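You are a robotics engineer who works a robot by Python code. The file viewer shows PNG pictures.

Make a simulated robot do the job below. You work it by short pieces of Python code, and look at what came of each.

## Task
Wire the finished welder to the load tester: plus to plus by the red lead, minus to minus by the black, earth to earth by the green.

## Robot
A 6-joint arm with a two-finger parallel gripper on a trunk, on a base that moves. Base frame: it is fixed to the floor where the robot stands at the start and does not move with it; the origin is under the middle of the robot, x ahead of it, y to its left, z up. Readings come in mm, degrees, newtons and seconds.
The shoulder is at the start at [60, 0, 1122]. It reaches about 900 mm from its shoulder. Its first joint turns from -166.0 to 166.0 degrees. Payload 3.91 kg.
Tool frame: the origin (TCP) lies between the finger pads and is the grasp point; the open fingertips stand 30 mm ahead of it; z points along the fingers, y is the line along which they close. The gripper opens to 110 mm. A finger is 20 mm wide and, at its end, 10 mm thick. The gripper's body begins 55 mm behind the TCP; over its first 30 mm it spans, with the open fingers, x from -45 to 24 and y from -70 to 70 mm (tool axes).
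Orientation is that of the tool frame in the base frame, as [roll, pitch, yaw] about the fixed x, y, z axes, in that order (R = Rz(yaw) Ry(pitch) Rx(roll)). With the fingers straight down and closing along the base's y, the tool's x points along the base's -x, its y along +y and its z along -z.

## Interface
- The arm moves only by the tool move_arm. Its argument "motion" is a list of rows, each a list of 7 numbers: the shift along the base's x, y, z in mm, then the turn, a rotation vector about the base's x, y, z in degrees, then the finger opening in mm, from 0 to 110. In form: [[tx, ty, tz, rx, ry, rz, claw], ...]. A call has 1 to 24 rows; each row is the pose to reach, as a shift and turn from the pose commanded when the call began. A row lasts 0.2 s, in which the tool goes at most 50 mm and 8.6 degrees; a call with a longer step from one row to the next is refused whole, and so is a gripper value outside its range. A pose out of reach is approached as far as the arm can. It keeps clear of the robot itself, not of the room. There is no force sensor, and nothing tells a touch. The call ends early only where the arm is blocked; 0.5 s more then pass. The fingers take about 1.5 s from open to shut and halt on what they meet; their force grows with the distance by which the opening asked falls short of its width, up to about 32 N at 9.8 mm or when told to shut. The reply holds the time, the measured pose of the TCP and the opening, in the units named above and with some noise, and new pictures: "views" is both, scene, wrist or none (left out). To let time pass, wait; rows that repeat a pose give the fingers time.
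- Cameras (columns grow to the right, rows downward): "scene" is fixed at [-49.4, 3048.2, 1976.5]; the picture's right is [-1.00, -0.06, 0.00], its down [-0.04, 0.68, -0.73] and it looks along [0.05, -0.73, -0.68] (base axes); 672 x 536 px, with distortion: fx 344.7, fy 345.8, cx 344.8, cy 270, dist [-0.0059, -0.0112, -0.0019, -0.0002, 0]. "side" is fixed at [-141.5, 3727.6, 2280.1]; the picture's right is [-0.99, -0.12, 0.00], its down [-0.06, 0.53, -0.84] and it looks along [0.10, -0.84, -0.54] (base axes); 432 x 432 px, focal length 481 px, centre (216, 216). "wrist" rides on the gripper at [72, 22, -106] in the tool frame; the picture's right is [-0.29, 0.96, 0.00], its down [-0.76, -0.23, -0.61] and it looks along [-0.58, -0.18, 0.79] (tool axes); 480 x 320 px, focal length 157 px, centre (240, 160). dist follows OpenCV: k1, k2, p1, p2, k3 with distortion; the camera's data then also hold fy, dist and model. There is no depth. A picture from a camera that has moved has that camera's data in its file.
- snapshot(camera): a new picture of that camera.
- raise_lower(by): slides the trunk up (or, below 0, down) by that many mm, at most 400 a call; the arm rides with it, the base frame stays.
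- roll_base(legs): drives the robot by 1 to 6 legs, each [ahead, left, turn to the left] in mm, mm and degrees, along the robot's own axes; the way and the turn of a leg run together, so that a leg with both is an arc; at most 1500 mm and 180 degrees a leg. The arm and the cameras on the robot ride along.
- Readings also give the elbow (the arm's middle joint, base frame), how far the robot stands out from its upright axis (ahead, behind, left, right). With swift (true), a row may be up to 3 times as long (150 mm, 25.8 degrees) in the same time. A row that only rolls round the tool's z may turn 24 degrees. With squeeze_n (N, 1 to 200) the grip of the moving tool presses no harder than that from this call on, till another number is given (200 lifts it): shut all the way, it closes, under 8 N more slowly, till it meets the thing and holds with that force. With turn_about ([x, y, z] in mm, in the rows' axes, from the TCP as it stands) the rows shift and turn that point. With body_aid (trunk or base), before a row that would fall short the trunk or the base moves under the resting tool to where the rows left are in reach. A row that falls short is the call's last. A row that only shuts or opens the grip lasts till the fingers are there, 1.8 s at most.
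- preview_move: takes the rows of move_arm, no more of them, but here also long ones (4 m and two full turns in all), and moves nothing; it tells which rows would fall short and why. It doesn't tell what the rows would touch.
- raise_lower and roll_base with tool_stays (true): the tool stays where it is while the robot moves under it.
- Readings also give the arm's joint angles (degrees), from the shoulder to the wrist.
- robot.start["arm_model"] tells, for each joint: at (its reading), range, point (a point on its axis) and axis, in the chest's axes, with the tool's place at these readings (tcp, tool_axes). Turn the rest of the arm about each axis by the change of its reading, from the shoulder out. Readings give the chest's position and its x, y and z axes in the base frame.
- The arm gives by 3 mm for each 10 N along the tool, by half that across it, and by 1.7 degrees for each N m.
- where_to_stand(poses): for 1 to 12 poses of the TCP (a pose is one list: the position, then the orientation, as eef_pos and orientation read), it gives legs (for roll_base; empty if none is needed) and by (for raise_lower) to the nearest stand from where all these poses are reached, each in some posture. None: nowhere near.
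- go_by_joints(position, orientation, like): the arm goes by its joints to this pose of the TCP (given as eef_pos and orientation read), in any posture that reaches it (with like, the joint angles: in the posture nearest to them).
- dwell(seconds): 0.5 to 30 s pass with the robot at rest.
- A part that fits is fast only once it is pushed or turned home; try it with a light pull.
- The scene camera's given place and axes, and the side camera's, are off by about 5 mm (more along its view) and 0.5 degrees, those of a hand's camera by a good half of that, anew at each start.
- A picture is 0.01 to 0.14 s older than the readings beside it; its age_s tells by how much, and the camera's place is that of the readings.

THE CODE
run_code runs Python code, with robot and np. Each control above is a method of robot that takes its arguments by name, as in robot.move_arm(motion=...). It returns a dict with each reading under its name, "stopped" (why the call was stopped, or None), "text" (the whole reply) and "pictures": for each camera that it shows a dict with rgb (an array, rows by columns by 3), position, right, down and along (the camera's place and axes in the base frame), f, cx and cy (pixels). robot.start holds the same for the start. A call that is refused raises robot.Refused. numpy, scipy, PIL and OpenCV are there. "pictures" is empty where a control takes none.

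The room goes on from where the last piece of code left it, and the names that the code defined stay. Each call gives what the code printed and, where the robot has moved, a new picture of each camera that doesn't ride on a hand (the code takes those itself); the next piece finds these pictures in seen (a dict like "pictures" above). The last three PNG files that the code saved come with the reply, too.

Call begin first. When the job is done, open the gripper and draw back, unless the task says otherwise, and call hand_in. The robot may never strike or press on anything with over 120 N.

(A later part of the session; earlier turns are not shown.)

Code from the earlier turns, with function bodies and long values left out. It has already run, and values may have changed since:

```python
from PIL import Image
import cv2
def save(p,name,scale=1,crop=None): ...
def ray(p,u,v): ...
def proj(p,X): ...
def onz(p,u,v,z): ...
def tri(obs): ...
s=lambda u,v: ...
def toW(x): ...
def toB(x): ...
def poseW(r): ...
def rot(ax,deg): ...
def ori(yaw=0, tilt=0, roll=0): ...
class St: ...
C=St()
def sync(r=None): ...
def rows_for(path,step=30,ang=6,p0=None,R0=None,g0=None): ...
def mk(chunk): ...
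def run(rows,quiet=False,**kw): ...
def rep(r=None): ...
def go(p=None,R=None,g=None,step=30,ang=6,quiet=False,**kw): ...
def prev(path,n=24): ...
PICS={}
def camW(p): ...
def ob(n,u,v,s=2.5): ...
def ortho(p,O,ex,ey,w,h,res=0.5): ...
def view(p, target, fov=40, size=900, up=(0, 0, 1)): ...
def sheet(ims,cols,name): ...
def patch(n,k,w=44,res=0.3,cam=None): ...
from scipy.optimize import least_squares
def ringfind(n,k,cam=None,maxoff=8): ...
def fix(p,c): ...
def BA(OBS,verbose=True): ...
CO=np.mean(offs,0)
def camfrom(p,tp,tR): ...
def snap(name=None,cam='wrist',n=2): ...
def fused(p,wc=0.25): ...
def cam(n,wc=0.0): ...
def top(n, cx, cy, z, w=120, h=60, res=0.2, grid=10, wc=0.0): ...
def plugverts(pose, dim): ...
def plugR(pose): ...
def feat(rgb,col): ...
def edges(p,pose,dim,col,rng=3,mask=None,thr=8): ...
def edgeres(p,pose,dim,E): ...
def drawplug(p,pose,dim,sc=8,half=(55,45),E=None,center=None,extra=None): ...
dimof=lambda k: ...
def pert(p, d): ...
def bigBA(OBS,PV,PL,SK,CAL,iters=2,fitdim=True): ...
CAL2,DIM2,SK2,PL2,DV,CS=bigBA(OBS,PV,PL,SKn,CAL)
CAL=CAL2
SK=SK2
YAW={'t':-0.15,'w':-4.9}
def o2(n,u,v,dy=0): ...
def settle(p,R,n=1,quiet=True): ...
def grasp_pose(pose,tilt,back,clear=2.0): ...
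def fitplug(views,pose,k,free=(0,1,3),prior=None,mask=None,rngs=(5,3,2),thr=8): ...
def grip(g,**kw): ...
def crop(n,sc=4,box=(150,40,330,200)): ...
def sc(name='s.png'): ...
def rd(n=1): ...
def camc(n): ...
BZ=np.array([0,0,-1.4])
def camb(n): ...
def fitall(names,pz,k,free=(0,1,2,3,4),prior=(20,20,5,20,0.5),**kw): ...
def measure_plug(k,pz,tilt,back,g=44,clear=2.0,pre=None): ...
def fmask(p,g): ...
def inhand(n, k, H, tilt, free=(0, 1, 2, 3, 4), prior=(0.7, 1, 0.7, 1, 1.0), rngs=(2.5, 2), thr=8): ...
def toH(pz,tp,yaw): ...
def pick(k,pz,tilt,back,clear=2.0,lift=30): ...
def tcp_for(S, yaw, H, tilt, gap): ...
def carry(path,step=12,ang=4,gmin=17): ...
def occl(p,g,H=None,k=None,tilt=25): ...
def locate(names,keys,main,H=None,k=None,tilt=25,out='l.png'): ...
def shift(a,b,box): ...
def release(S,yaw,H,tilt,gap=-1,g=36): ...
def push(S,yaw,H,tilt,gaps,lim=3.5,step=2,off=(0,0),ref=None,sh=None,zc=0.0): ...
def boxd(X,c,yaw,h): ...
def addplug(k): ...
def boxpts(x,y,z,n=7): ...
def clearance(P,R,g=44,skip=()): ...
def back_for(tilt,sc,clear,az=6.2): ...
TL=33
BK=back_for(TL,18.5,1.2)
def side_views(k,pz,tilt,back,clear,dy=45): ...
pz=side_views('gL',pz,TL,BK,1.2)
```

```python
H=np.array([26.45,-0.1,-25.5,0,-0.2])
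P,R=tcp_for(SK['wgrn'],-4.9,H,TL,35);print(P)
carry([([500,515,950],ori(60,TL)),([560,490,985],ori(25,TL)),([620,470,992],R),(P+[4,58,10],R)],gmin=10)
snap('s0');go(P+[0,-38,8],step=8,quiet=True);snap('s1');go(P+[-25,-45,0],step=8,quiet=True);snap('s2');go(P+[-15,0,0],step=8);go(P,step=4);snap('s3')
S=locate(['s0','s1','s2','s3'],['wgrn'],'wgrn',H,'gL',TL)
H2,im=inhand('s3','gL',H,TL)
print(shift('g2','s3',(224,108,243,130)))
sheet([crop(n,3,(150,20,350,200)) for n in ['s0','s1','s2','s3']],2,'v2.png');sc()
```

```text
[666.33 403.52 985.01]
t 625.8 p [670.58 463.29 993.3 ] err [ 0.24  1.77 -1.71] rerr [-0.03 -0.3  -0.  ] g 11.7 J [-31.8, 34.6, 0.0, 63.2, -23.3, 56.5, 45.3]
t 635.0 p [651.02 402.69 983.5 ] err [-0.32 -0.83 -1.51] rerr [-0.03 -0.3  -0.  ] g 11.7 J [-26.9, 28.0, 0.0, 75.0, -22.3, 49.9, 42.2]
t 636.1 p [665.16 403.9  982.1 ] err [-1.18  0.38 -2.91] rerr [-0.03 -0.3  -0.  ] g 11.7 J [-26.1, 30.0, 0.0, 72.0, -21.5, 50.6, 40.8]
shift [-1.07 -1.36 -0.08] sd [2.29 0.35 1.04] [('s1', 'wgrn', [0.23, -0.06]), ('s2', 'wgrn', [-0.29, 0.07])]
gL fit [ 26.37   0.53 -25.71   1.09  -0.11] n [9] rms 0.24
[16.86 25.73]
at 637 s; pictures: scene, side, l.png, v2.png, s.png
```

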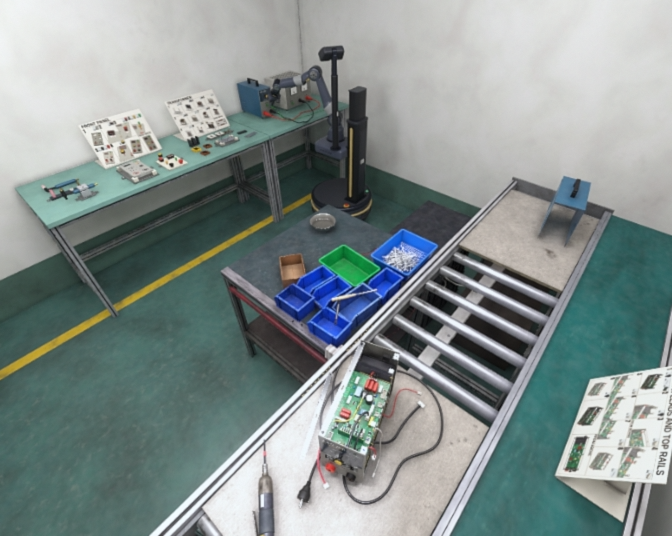

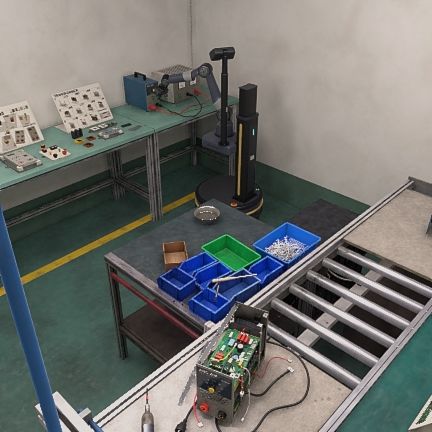

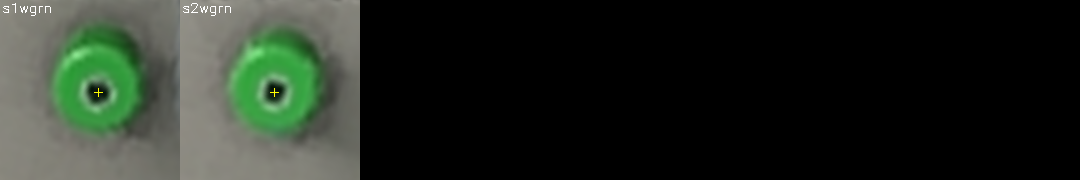

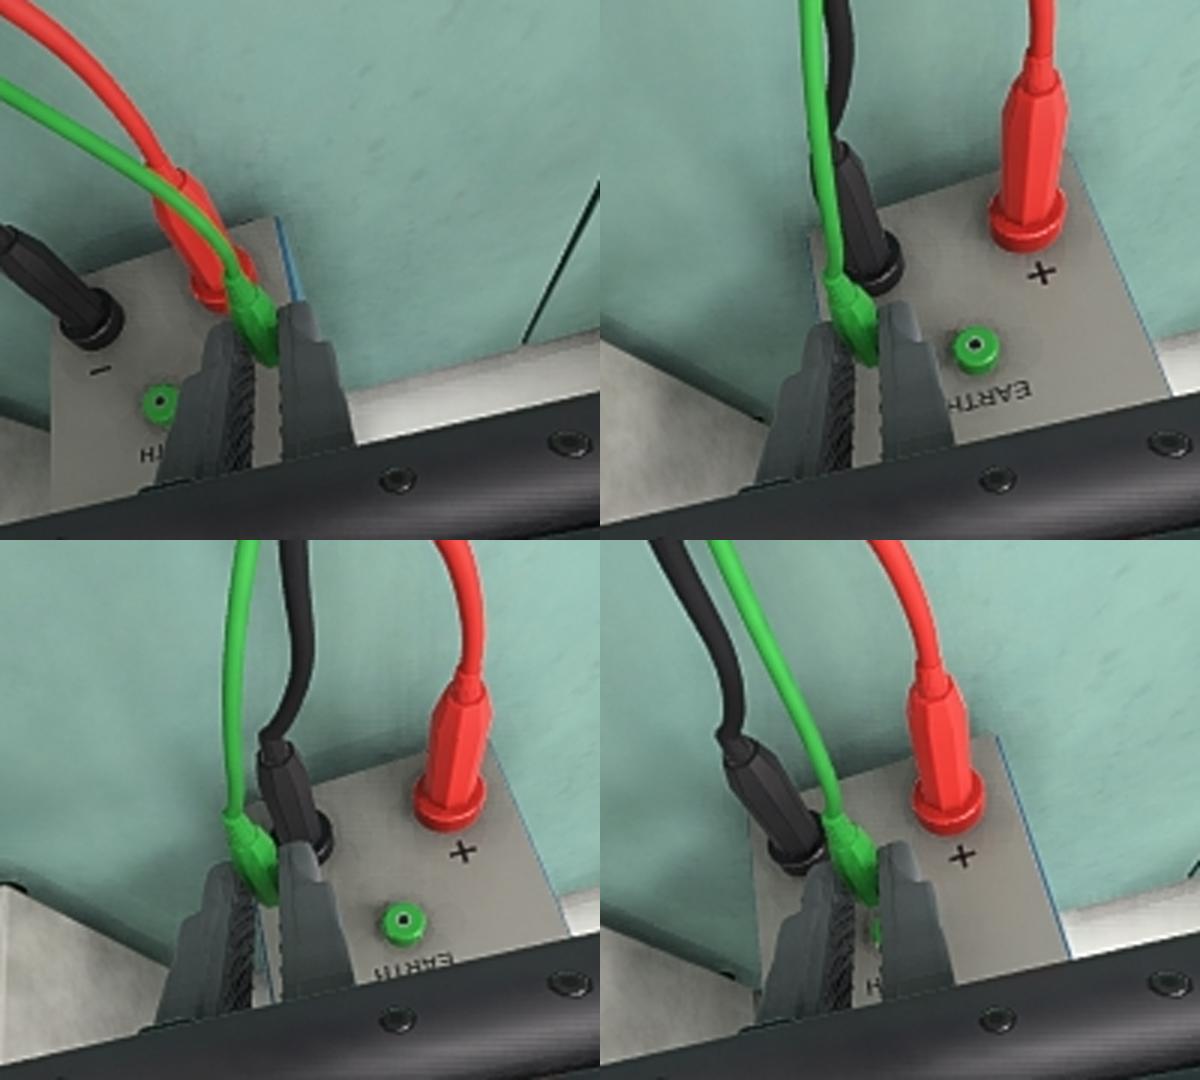

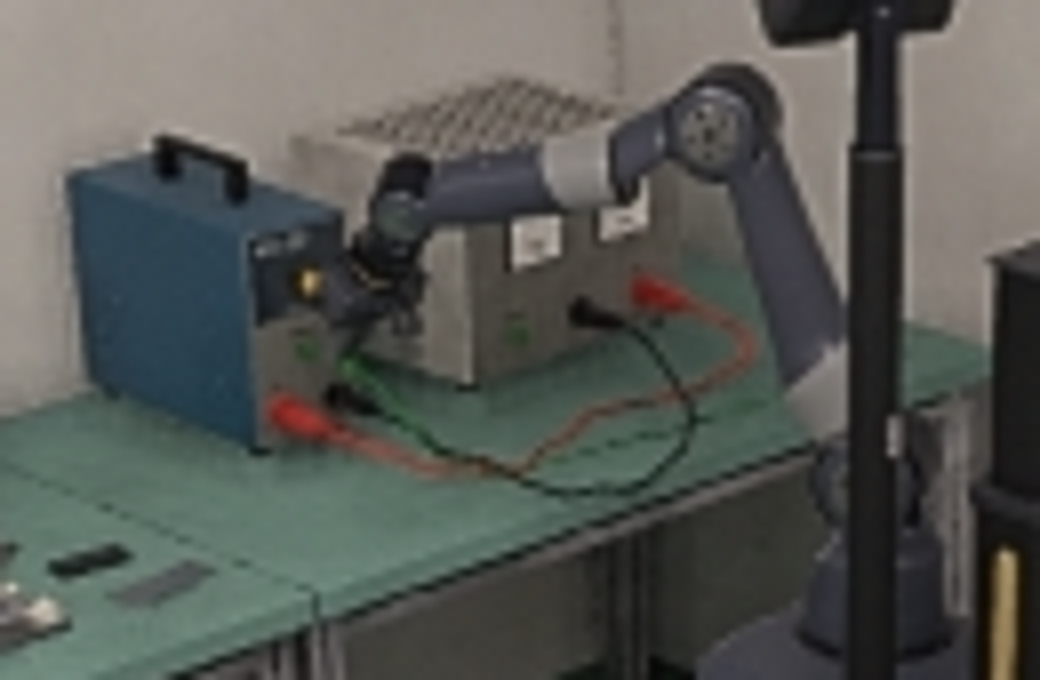

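```python
Rz=rot('z',-4.9)
obs=[(camb(n),*ringfind(n,'wgrn',camb(n),4.5)[0]) for n in ['s0','s1','s2']]
S,e=tri(obs);print(S-SK['wgrn'],e)
def markfind(c,X,yaw,sz=11):
    ex=-rot('z',yaw)[:,1];res=0.1
    m=ortho(c,X,ex,[0,0,-1],24,24,res).astype(np.float32).mean(2)
    N=int(7/res);yy,xx=np.mgrid[-N:N+1,-N:N+1]*res
    t=-(((abs(xx)<1.1)&(abs(yy)<sz/2))|((abs(yy)<1.1)&(abs(xx)<sz/2))).astype(np.float32);t=cv2.GaussianBlur(t,(0,0),6);t-=t.mean()
    cc=cv2.filter2D(m,-1,t);h=cc.shape[0]//2;M=45
    sub=cc[h-M:h+M,h-M:h+M];iy,ix=np.unravel_index(sub.argmax(),sub.shape)
    return proj(c,X+(ix-M+.5)*res*ex+(iy-M+.5)*res*np.array([0,0,-1.]))
PLUS=SK['wred']+Rz@[17,0,27]
for it in range(2):
    obs=[(camb(n),*markfind(camb(n),PLUS,-4.9)) for n in ['s1','s2','s3']]+[(CS[n],*markfind(CS[n],PLUS,-4.9)) for n in ['w3','w7']]
    PLUS,e=tri(obs);print(Rz.T@(PLUS-SK['wred']),e)
def onplane(c,uv,X,yaw):
    o,dv=ray(c,*uv);n=rot('z',yaw)[:,0];return o+dv*((X-o)@n)/(dv@n)
for n in ['s0','s1','s2','s3']:
    c=camb(n)
    print(n,'plus',Rz.T@(onplane(c,markfind(c,PLUS,-4.9),PLUS,-4.9)-PLUS),'ring',Rz.T@(onplane(c,ringfind(n,'wgrn',c,4.5)[0],SK['wgrn'],-4.9)-SK['wgrn']))
for n in ['w3','w7']:
    c=CS[n];print(n,'plus',Rz.T@(onplane(c,markfind(c,PLUS,-4.9),PLUS,-4.9)-PLUS))
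sheet([ortho(camb(n),PLUS,-Rz[:,1],[0,0,-1],30,30,0.1) for n in ['s0','s1','s2','s3']],4,'v.png')
sheet([crop(n,10,(215,95,265,150)) for n in ['g2','s1','s3']],3,'v2.png')
```

```text
[-0.66 -1.3  -0.17] [array([-0. , -0.1]), array([0.3, 0. ]), array([-0.2,  0.1])]
[14.39 -0.09 25.42] [array([0.7, 0.1]), array([0.1, 0. ]), array([ 0.1, -0.1]), array([-0.5, -0.2]), array([-0.5,  0.3])]
[14.71 -0.05 25.22] [array([0.7, 0.1]), array([0.1, 0.1]), array([ 0.1, -0.1]), array([-0.5, -0.2]), array([-0.5,  0.3])]
s0 plus [0.   1.95 4.45] ring [-0.   -1.55 -0.25]
s1 plus [ 0.   -0.75 -0.45] ring [-0.   -1.65 -0.55]
s2 plus [ 0.   -0.05 -0.05] ring [-0.   -0.95 -0.45]
s3 plus [ 0.   -0.15  0.05] ring [-0.   -3.95 -0.95]
w3 plus [0.   0.65 0.55]
w7 plus [ 0.    0.55 -0.05]
at 637 s; pictures: v.png, v2.png
```

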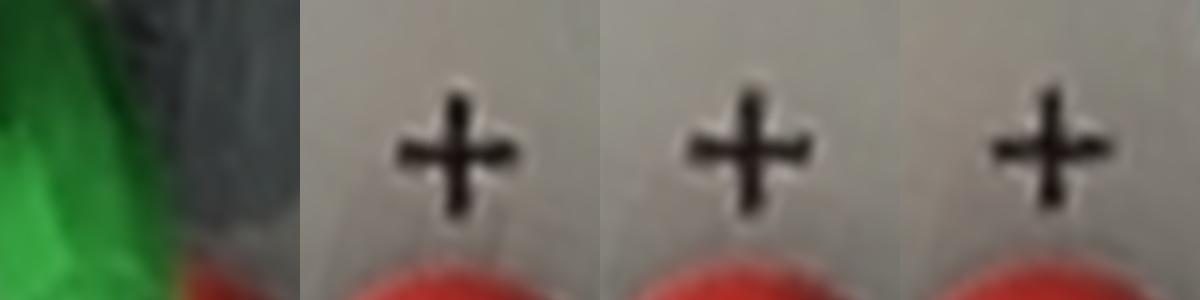

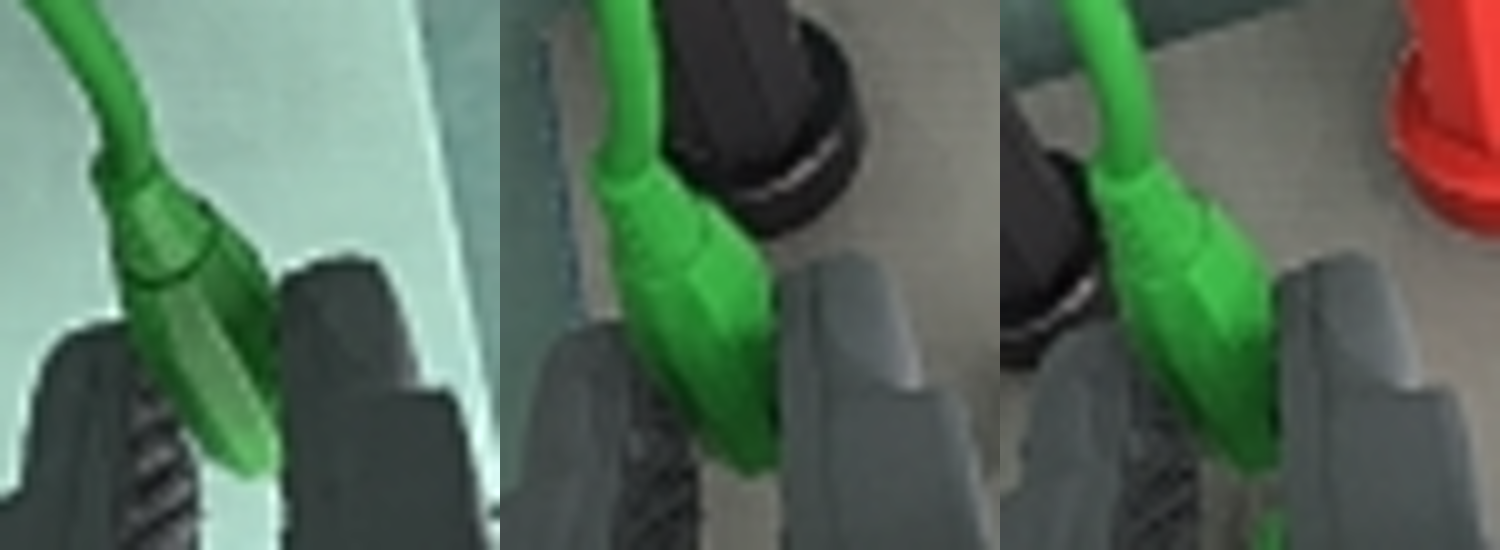

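```python
def push2(S,yaw,H,tilt,gaps,track,lim=2.5,off=(0,0),zc=0.0):
    Rz=rot('z',yaw);ims=[];e=0
    for g in gaps:
        S1=S+Rz@np.array([0,off[0],off[1]+zc*min(0,e)])
        P,R=tcp_for(S1,yaw,H,tilt,g);go(P,R,step=1.5,quiet=True);n='i%g'%g;q=snap(n,n=1)
        e1=Rz.T@(q['tp']-P-BZ);e2=Rz.T@(q['position']-R@CO-P-BZ)
        # where the tool really is, from the tracked mark (height assumed as asked)
        P0,_=tcp_for(S,yaw,H,tilt,g);c=fix(camfrom(q,P0+BZ,R),CAL);X,uv=track(c)
        t=least_squares(lambda t:proj(c,X+Rz@np.array([t[0],t[1],0]))-uv,[0,0]).x;e=-t[0]
        print('gap',g,'read %.1f'%(g-(e1[0]+e2[0])/2),'err',(e1+e2)/2,'g',q['g'],'vis gap %.2f side %.2f'%(g+t[0],-t[1]),uv)
        im=crop(n,3,(195,70,325,170));cv2.putText(im,str(g),(4,20),0,0.7,(255,255,255),2);ims.append(im)
        if e<-lim: print('resistance');break
    sheet(ims,4,'v.png')
S=SK['wgrn']+Rz@[0,-1.05,-0.25];H=np.array([26.45,0,-25.5,0,-0.1])
PL3=PLUS+Rz@[0,-0.15,0.05]
trk=lambda c:(PL3,markfind(c,PL3,-4.9))
push2(S,-4.9,H,TL,[24,19,17,15,13,11,9],trk,lim=2.5)
```

```text
gap 24 read 23.4 err [ 0.56  0.73 -0.92] g 11.7 vis gap 23.75 side 0.37 [270.47 120.6 ]
gap 19 read 20.0 err [-1.04  1.62 -0.02] g 11.7 vis gap 18.44 side 0.69 [269.97 118.42]
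gap 17 read 18.2 err [-1.16  0.88 -0.07] g 11.7 vis gap 17.24 side 0.93 [269.72 117.95]
gap 15 read 15.3 err [-0.29  1.78 -0.22] g 11.7 vis gap 14.15 side 1.02 [269.49 116.6 ]
gap 13 read 13.0 err [0.02 0.82 0.18] g 11.7 vis gap 11.10 side 0.71 [269.58 115.13]
gap 11 read 11.4 err [-0.36  0.97  0.18] g 11.7 vis gap 9.87 side 0.65 [269.56 114.54]
gap 9 read 10.2 err [-1.23  0.21 -0.17] g 11.7 vis gap 8.92 side 0.66 [269.5 114.1]
at 647 s; pictures: scene, side, v.png
```

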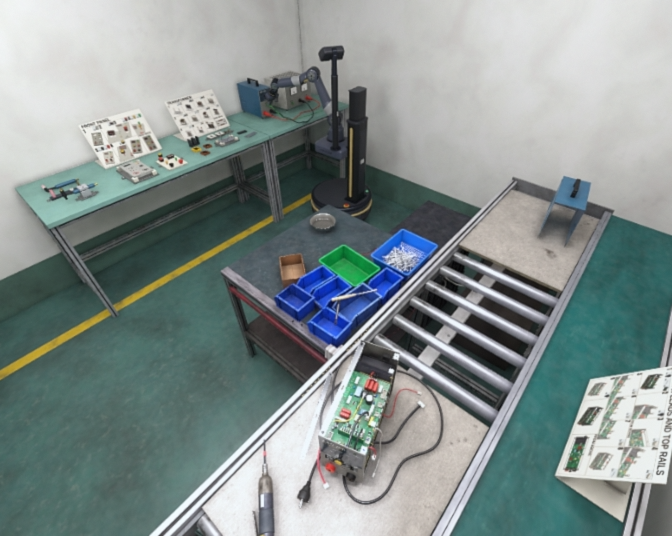

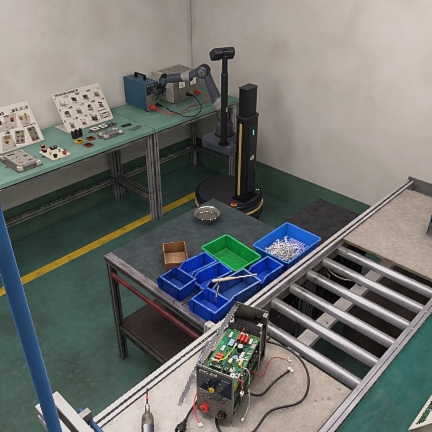

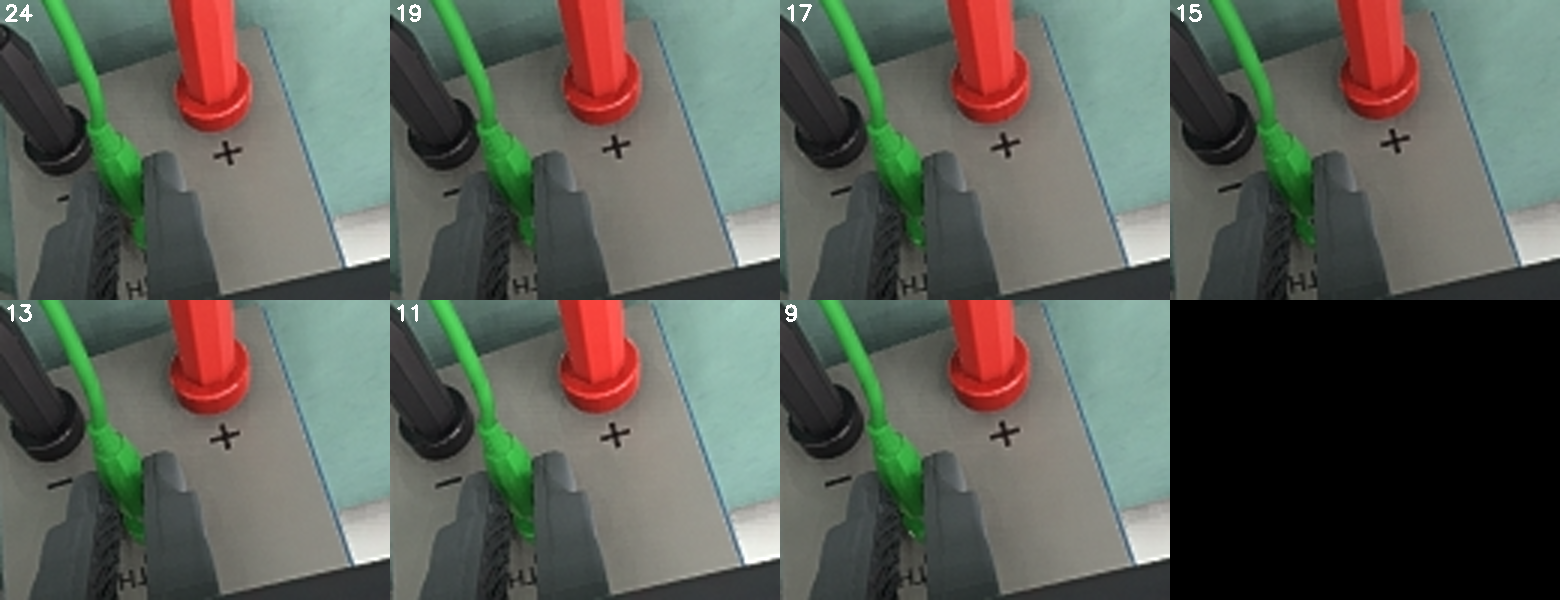

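```python
push2(S,-4.9,H,TL,[7,5,3,1.5,0,-1.5,-3,-4.5],trk,lim=4.5,zc=0.2)
sheet([crop(n,8,(215,95,265,150)) for n in ['i24','i3','i0','i-3'] if n in PICS],4,'v2.png')
```

```text
gap 7 read 7.7 err [-0.69  1.04  0.88] g 11.7 vis gap 6.19 side 0.62 [269.38 112.78]
gap 5 read 6.9 err [-1.95  0.68  0.58] g 11.7 vis gap 5.22 side 0.73 [269.24 112.33]
gap 3 read 5.6 err [-2.56  1.35  0.78] g 11.7 vis gap 4.09 side 0.65 [269.24 111.75]
gap 1.5 read 4.9 err [-3.36  1.52  0.5 ] g 11.7 vis gap 3.75 side 0.65 [269.22 111.58]
gap 0 read 4.0 err [-3.96  1.35  2.03] g 11.7 vis gap 2.97 side 0.59 [269.23 111.17]
gap -1.5 read 1.4 err [-2.91  0.9   2.23] g 11.7 vis gap 0.71 side 0.65 [269.05 110.04]
gap -3 read -0.0 err [-3.    1.46  1.38] g 11.7 vis gap -0.81 side 0.65 [268.96 109.25]
gap -4.5 read -0.3 err [-4.2   1.65  1.52] g 11.7 vis gap -0.90 side 0.62 [268.97 109.2 ]
at 656 s; pictures: scene, side, v.png, v2.png
```

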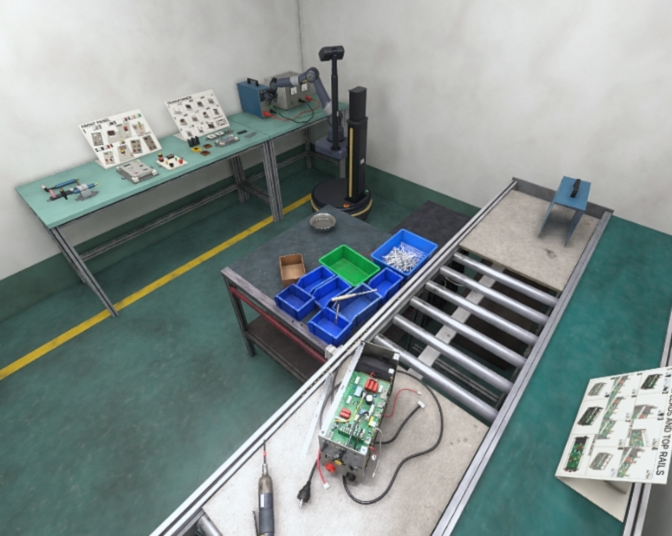

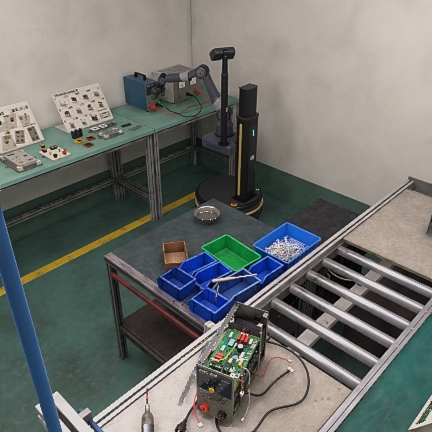

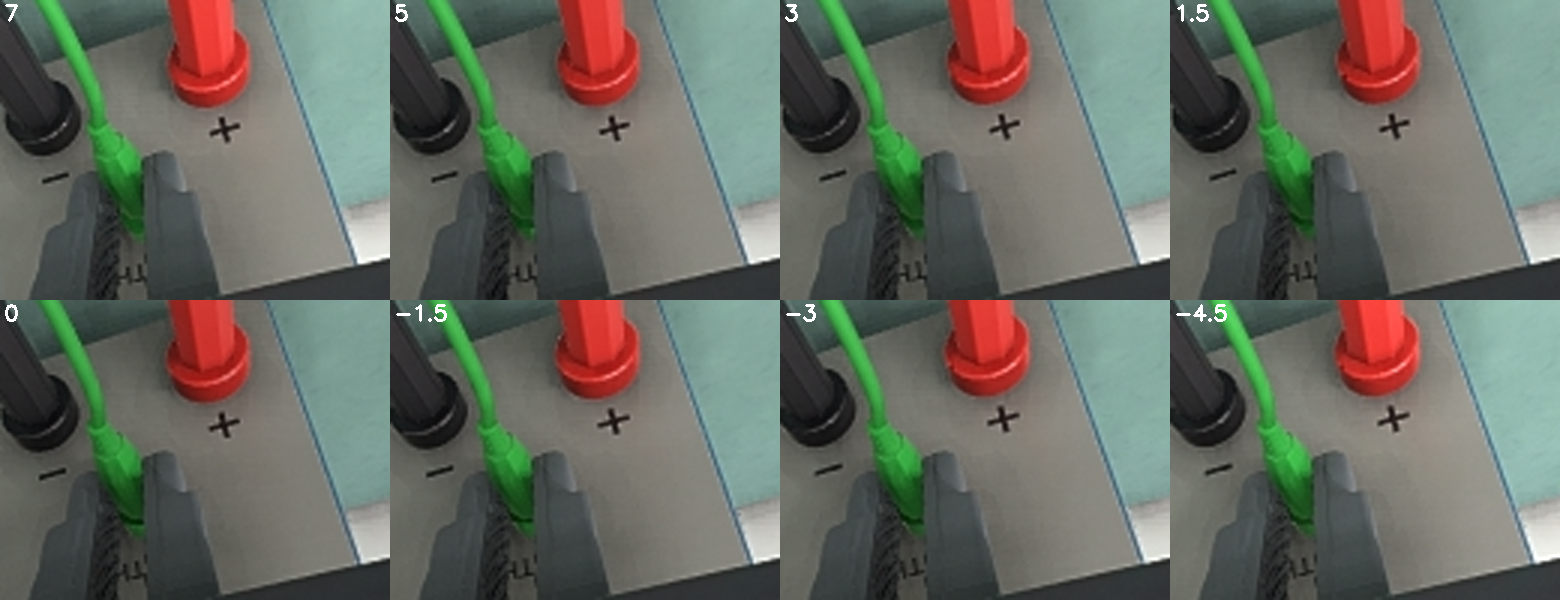

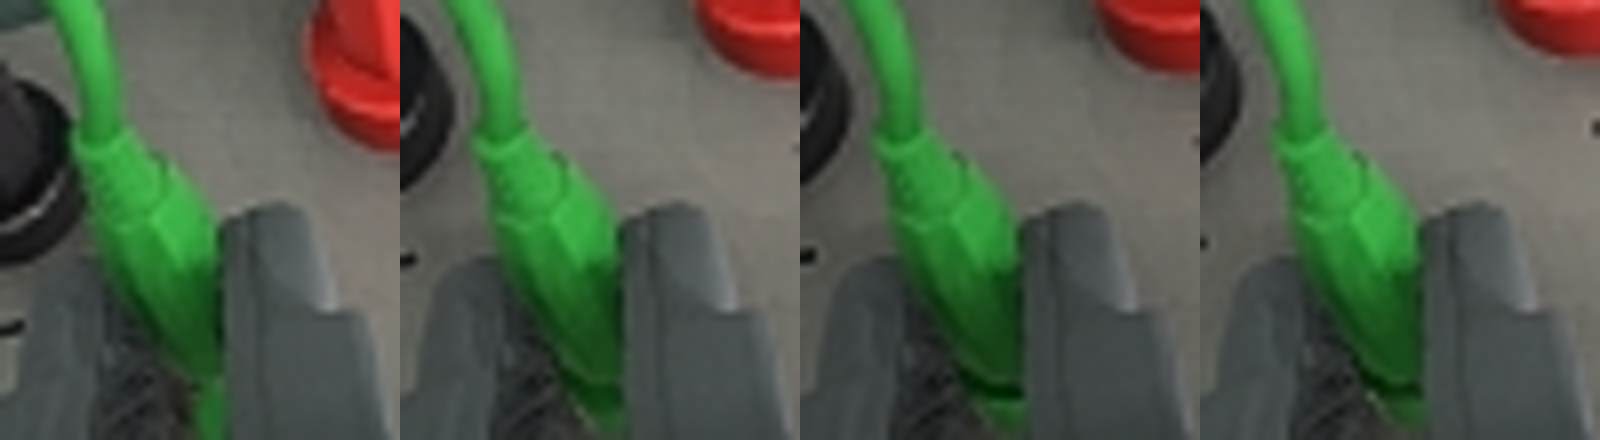

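```python
push2(S,-4.9,H,TL,[-5.7],trk,lim=8,off=(0,-0.9))
push2(S,-4.9,H,TL,[-2,0,1.2],trk,lim=8,off=(0,0))
release(S,-4.9,H,TL,gap=-0.3,g=28);addplug('wgrn');snap('r0')
go([580,390,1080],ori(0,10),110,step=20)
go([500,300,1120],ori(0,0),step=25);snap('d2')
go([480,0,1100],ori(0,0),step=25);snap('d1')
sheet([top(n,560,170,853,1000,400,0.8,50) for n in ['d1','d2']],1,'map.png');save(PICS['r0'],'w.png',2)
```

```text
gap -5.7 read -0.6 err [-5.13  1.48  1.98] g 11.7 vis gap -0.82 side 0.61 [268.99 109.23]
gap -2 read -0.0 err [-2.    1.46  0.68] g 11.7 vis gap -1.08 side 0.67 [268.93 109.11]
gap 0 read 0.3 err [-0.3   1.35  0.58] g 11.7 vis gap -1.06 side 0.65 [268.94 109.12]
gap 1.2 read 0.3 err [0.93 1.57 0.18] g 11.7 vis gap -1.27 side 0.67 [268.91 109.02]
t 660.7 p [701.2  401.08 984.1 ] err [-0.25  1.72 -0.71] rerr [-0.03 -0.4   0.1 ] g 11.7 J [-24.0, 34.6, 0.0, 65.0, -19.9, 52.0, 37.4]
t 662.0 p [701.56 400.72 982.8 ] err [ 0.11  1.36 -2.01] rerr [-0.13 -0.49 -0.05] g 17.0 J [-23.9, 34.7, 0.0, 64.9, -19.8, 52.0, 37.2]
t 663.3 p [701.31 400.91 983.1 ] err [-0.14  1.55 -1.71] rerr [-0.12 -0.39  0.05] g 27.8 J [-24.0, 34.7, 0.0, 64.9, -19.8, 52.1, 37.2]
t 665.1 p [ 675.63  401.44 1028.9 ] err [0.94 0.21 0.59] rerr [-0.12 -0.39  0.05] g 27.8 J [-25.5, 29.5, 0.0, 65.1, -19.4, 57.2, 36.9]
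t 667.8 p [ 580.72  389.77 1079.1 ] err [ 0.72 -0.23 -0.9 ] rerr [ 0.1  -0.1  -0.08] g 109.8 J [-23.9, 24.4, 0.0, 58.2, -3.9, 88.0, 23.9]
t 669.8 p [ 500.38  300.72 1116.8 ] err [ 0.38  0.72 -3.2 ] rerr [-0.1 -0.4 -0. ] g 109.8 J [-14.6, 12.9, 0.0, 65.5, -0.1, 101.2, 14.6]
t 674.5 p [ 481.96    0.61 1097.8 ] err [ 1.96  0.61 -2.2 ] rerr [-0.1 -0.4 -0. ] g 109.8 J [29.5, 16.0, 0.0, 65.2, 0.2, 98.4, -29.4]
at 676 s; pictures: scene, side, v.png, map.png, w.png
```

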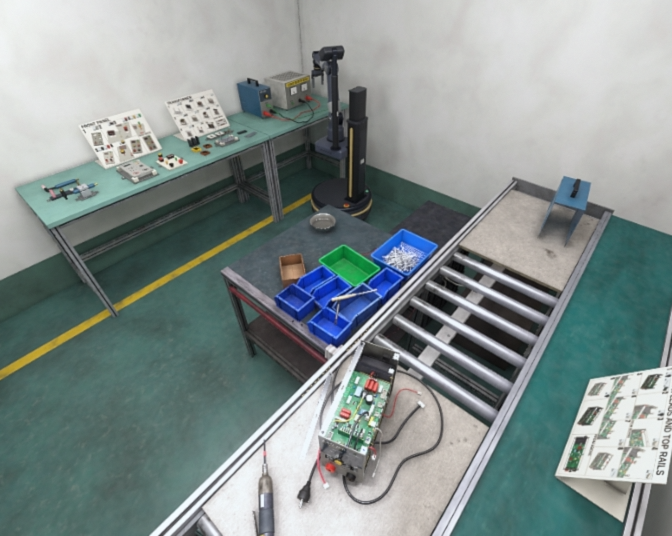

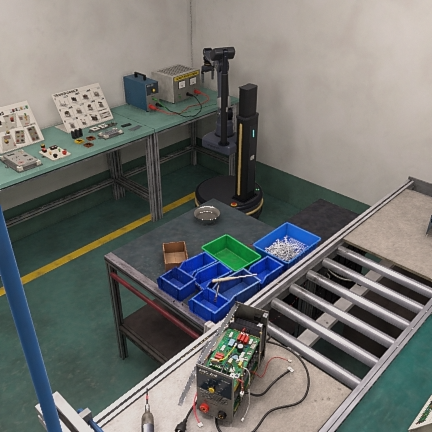

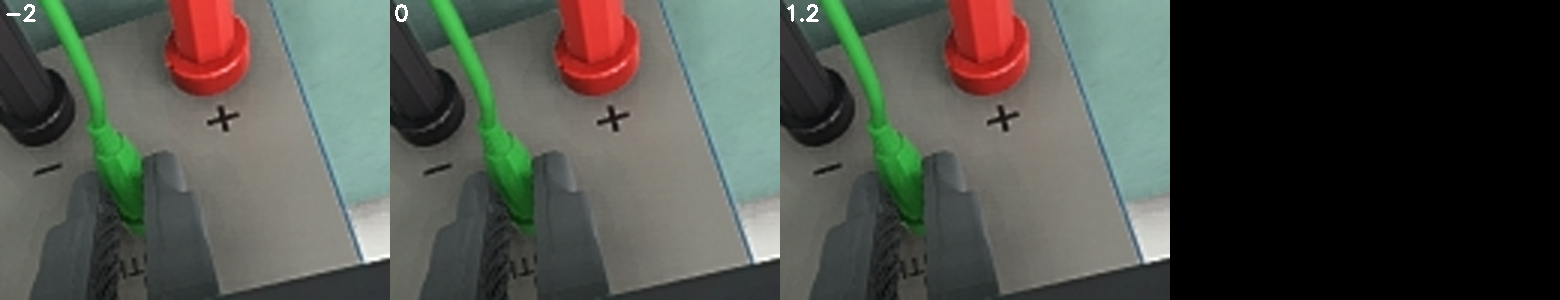

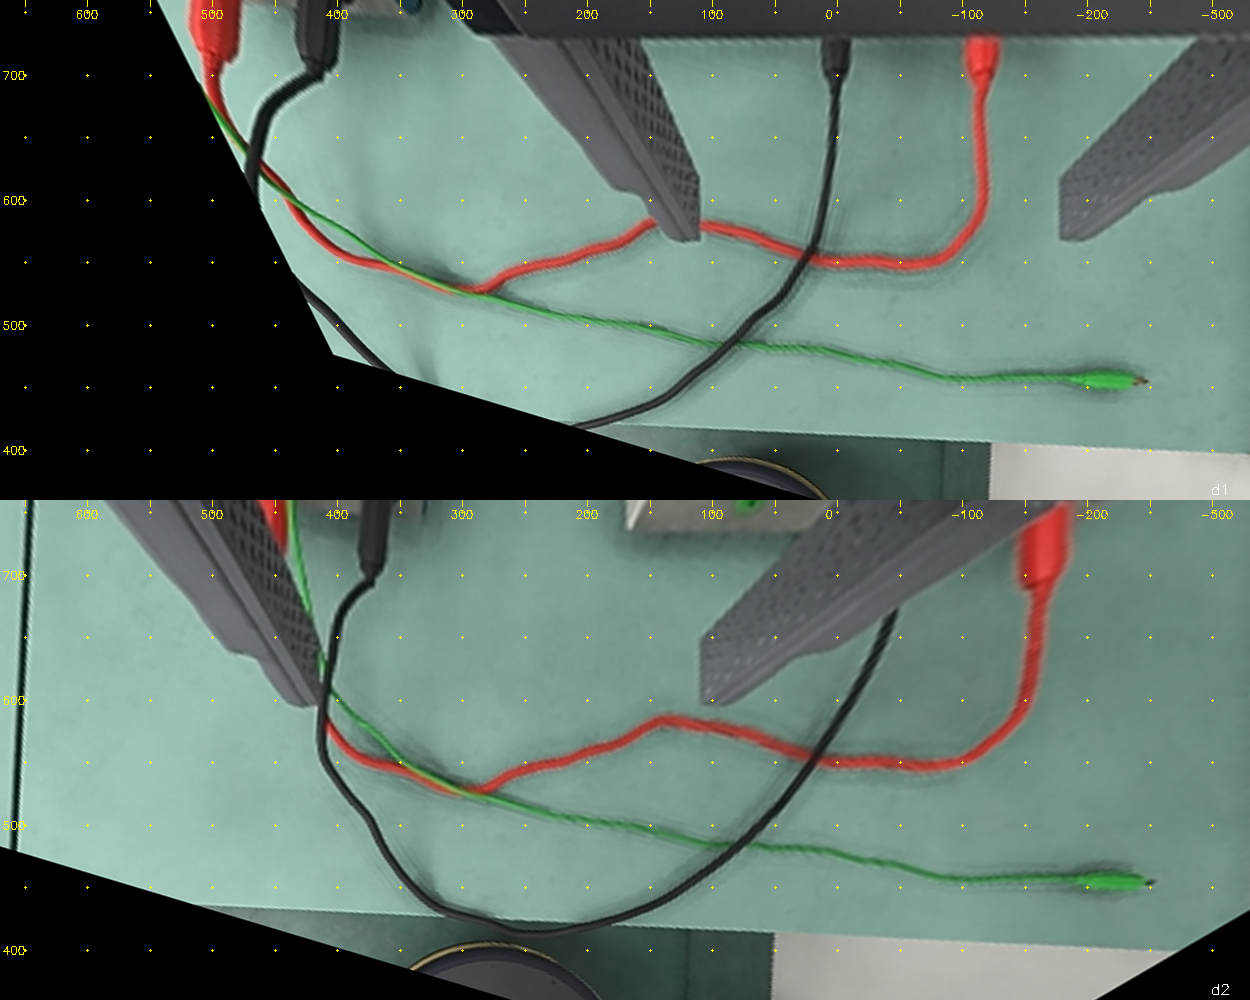

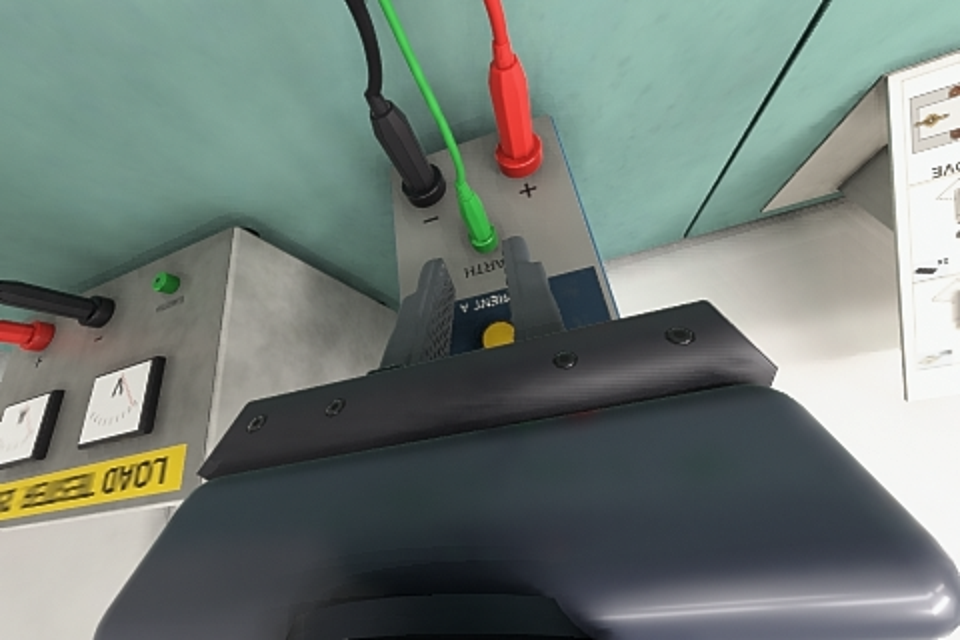

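```python
R=ori(-101,0)
run(rows_for([([490,110,1000],ori(-50,0),18),([494,137,925],R,18)],25,6))
snap('h');Image.fromarray(top('h',494,160,852,160,100,0.2)).save('v.png');print(PICS['h']['tp'])
clearance(np.array([640,260,900]),R,18)
```

```text
t 679.5 p [496.56 136.87 924.5 ] err [ 2.56 -0.13 -0.5 ] rerr [-0.35  0.27 -0.  ] g 18.0 J [9.6, 16.7, 0.0, 95.0, -0.3, 68.3, 91.7]
[496.44 136.86 924.8 ]
[(41.0, 'cam', 'welder'), (48.6, 'cam', 'knob'), (52.3, 'body', 'tester'), (52.3, 'rail', 'tester'), (56.6, 'cam', 'plug_wgrn')]
at 681 s; pictures: scene, side, v.png
```

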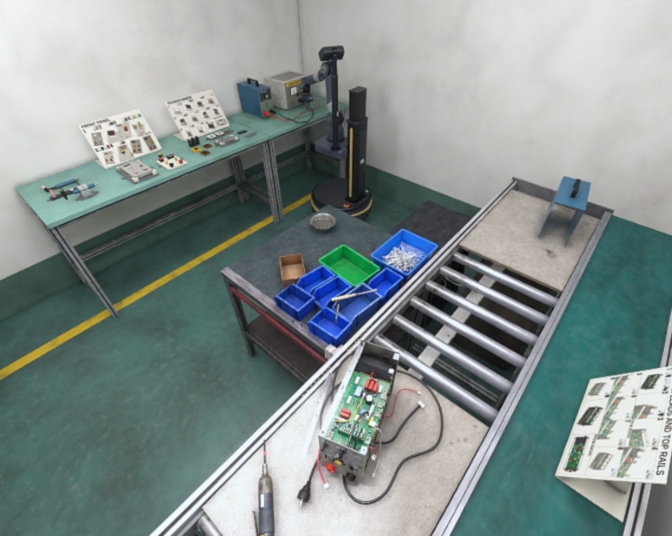

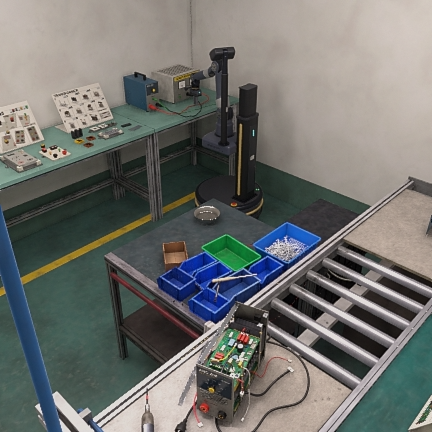

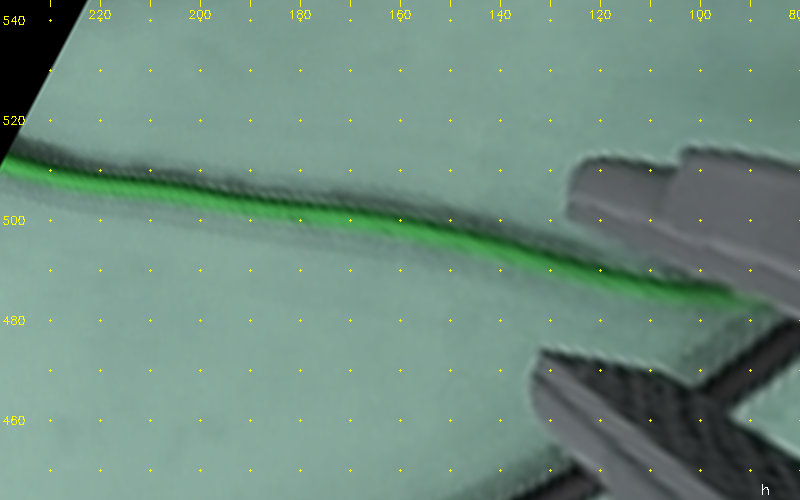

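```python
go([492.5,137,890],step=8);go([492.5,137,882.3],step=3)
grip(0,squeeze_n=14)
go([505,170,895],step=6)
go([560,230,905],step=8)
go([630,275,900],step=8)
snap('h');save(PICS['h'],'w.png',2);sc()
```

```text
t 681.9 p [492.27 139.29 889.4 ] err [-0.23  2.29 -0.6 ] rerr [-0.35  0.27  0.1 ] g 18.0 J [9.7, 19.3, 0.0, 98.6, -0.3, 62.3, 91.4]
t 683.0 p [493.77 138.85 881.7 ] err [ 1.27  1.85 -0.6 ] rerr [-0.37  0.17  0.1 ] g 18.0 J [9.7, 20.1, 0.0, 99.1, -0.3, 60.8, 91.5]
t 685.4 p [493.86 138.55 881.8 ] err [ 1.36  1.55 -0.5 ] rerr [-0.35  0.27  0.1 ] g 3.4 J [9.7, 20.1, 0.0, 99.0, -0.5, 61.0, 91.5]
t 687.2 p [505.32 172.34 893.4 ] err [ 0.32  2.34 -1.6 ] rerr [-0.22 -0.06  0.1 ] g 3.4 J [4.6, 19.9, 0.0, 96.8, -0.2, 63.2, 96.5]
t 690.2 p [559.91 232.32 903.  ] err [-0.09  2.32 -2.  ] rerr [-0.22 -0.06  0.1 ] g 3.4 J [-3.8, 26.7, 0.0, 85.3, -0.2, 67.8, 104.9]
t 692.9 p [630.54 276.22 899.3 ] err [ 0.54  1.22 -0.7 ] rerr [-0.22 -0.06  0.1 ] g 3.4 J [-8.3, 37.7, 0.0, 69.2, -0.2, 73.1, 109.3]
at 694 s; pictures: scene, side, w.png, s.png
```

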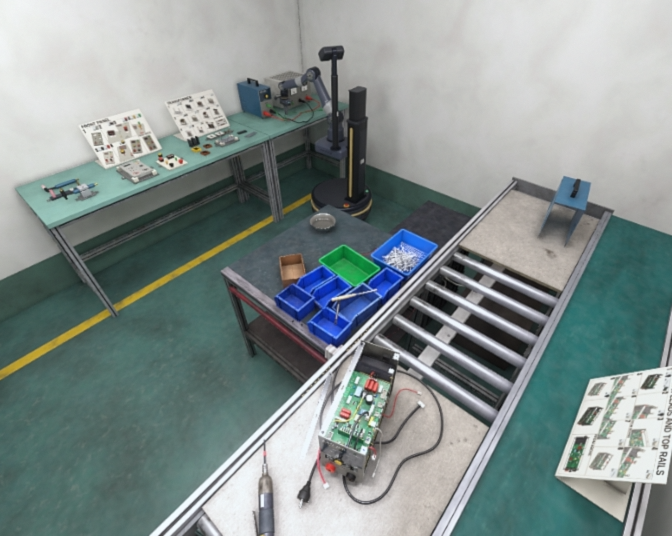

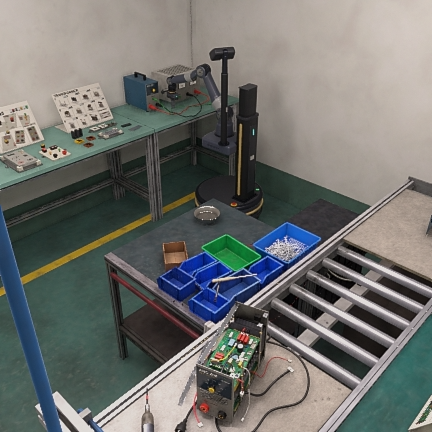

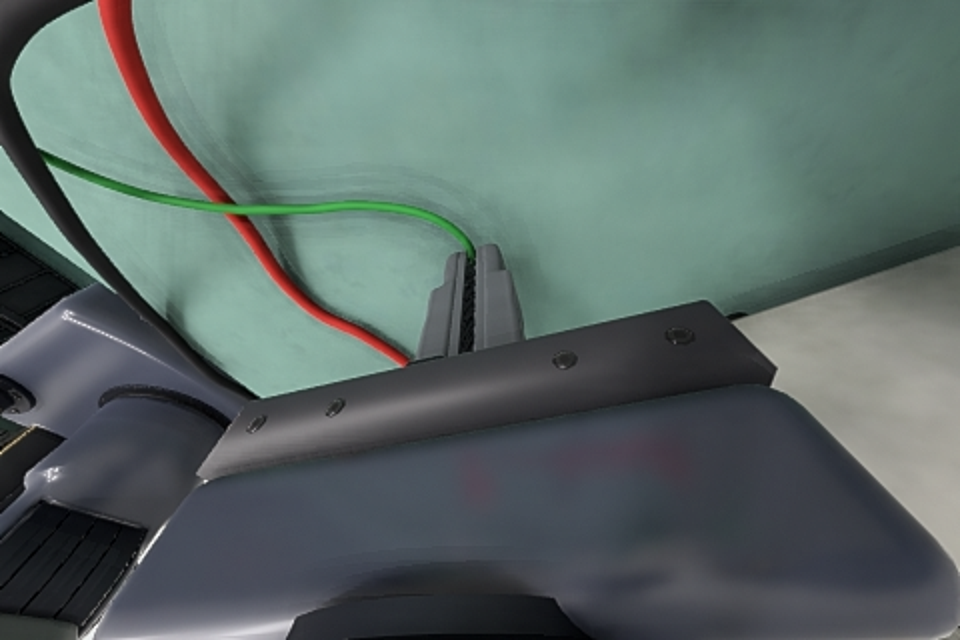

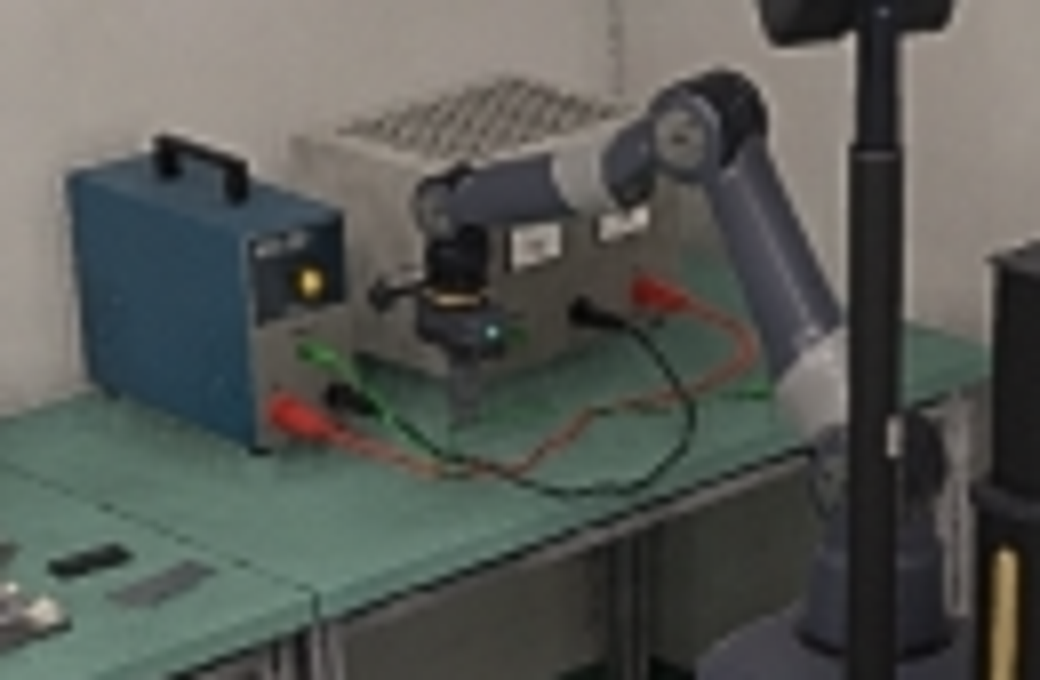

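```python
go([632,285,886],step=5)
grip(16,squeeze_n=200)
go(C.p+[-5,0,60],step=10)
go([500,120,1100],ori(0,0),110,step=25);snap('d1')
sheet([top(n,560,170,853,1000,400,0.8,50) for n in ['d1']],1,'map.png')
```

```text
t 695.2 p [633.65 286.63 883.8 ] err [ 1.65  1.63 -2.2 ] rerr [-0.22 -0.06  0.1 ] g 3.4 J [-9.4, 39.1, 0.0, 69.4, -0.2, 71.4, 110.4]
t 696.4 p [633.78 286.61 884.  ] err [ 1.78  1.61 -2.  ] rerr [-0.2   0.04  0.1 ] g 16.2 J [-9.4, 39.2, 0.0, 69.3, -0.2, 71.5, 110.4]
t 698.2 p [626.83 286.01 945.9 ] err [-0.17  1.01 -0.1 ] rerr [-0.22 -0.06  0.1 ] g 16.2 J [-9.5, 35.0, 0.0, 65.1, -0.2, 79.9, 110.5]
t 702.0 p [ 500.41  121.14 1098.4 ] err [ 0.41  1.14 -1.6 ] rerr [0.  0.  0.1] g 110.0 J [12.3, 12.4, 0.0, 69.4, 0.0, 98.3, -12.4]
at 703 s; pictures: scene, side, map.png
```

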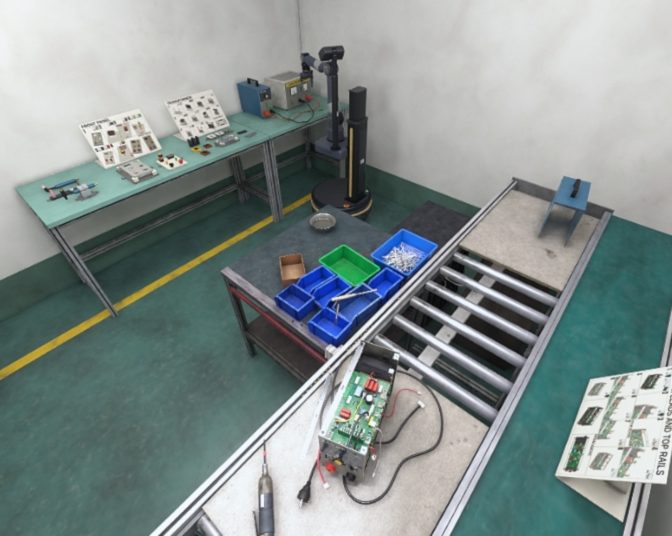

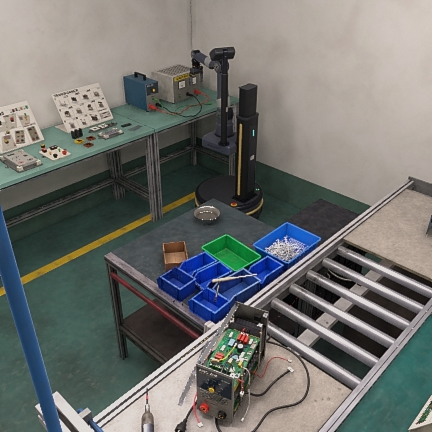

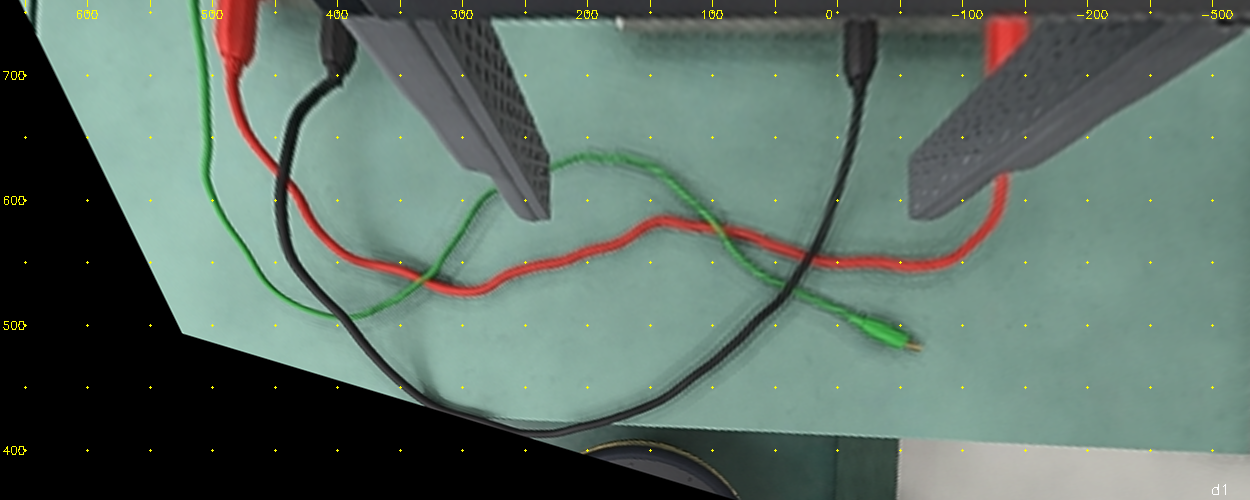

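```python
R=ori(-125,0)
path=[([560,130,1000],ori(-60,0),20),([618,135,925],R,20)];prev(path);clearance(np.array([618,135,882.]),R,20)
run(rows_for(path,25,6))
snap('h');Image.fromarray(top('h',620,150,853,160,100,0.2)).save('v.png');print(PICS['h']['tp'])
```

```text
every row is in reach
[(26.9, 'cam', 'tester'), (34.0, 'body', 'meters'), (37.2, 'rail', 'meters'), (40.7, 'rail', 'tgrn'), (43.7, 'wrist', 'meters')]
t 707.6 p [618.29 136.11 923.4 ] err [ 0.29  1.11 -1.6 ] rerr [-0.15  0.48 -0.4 ] g 20.0 J [7.7, 34.5, 0.0, 69.7, -0.1, 76.2, 117.8]
[619.48 136.31 924.8 ]
at 709 s; pictures: scene, side, v.png
```

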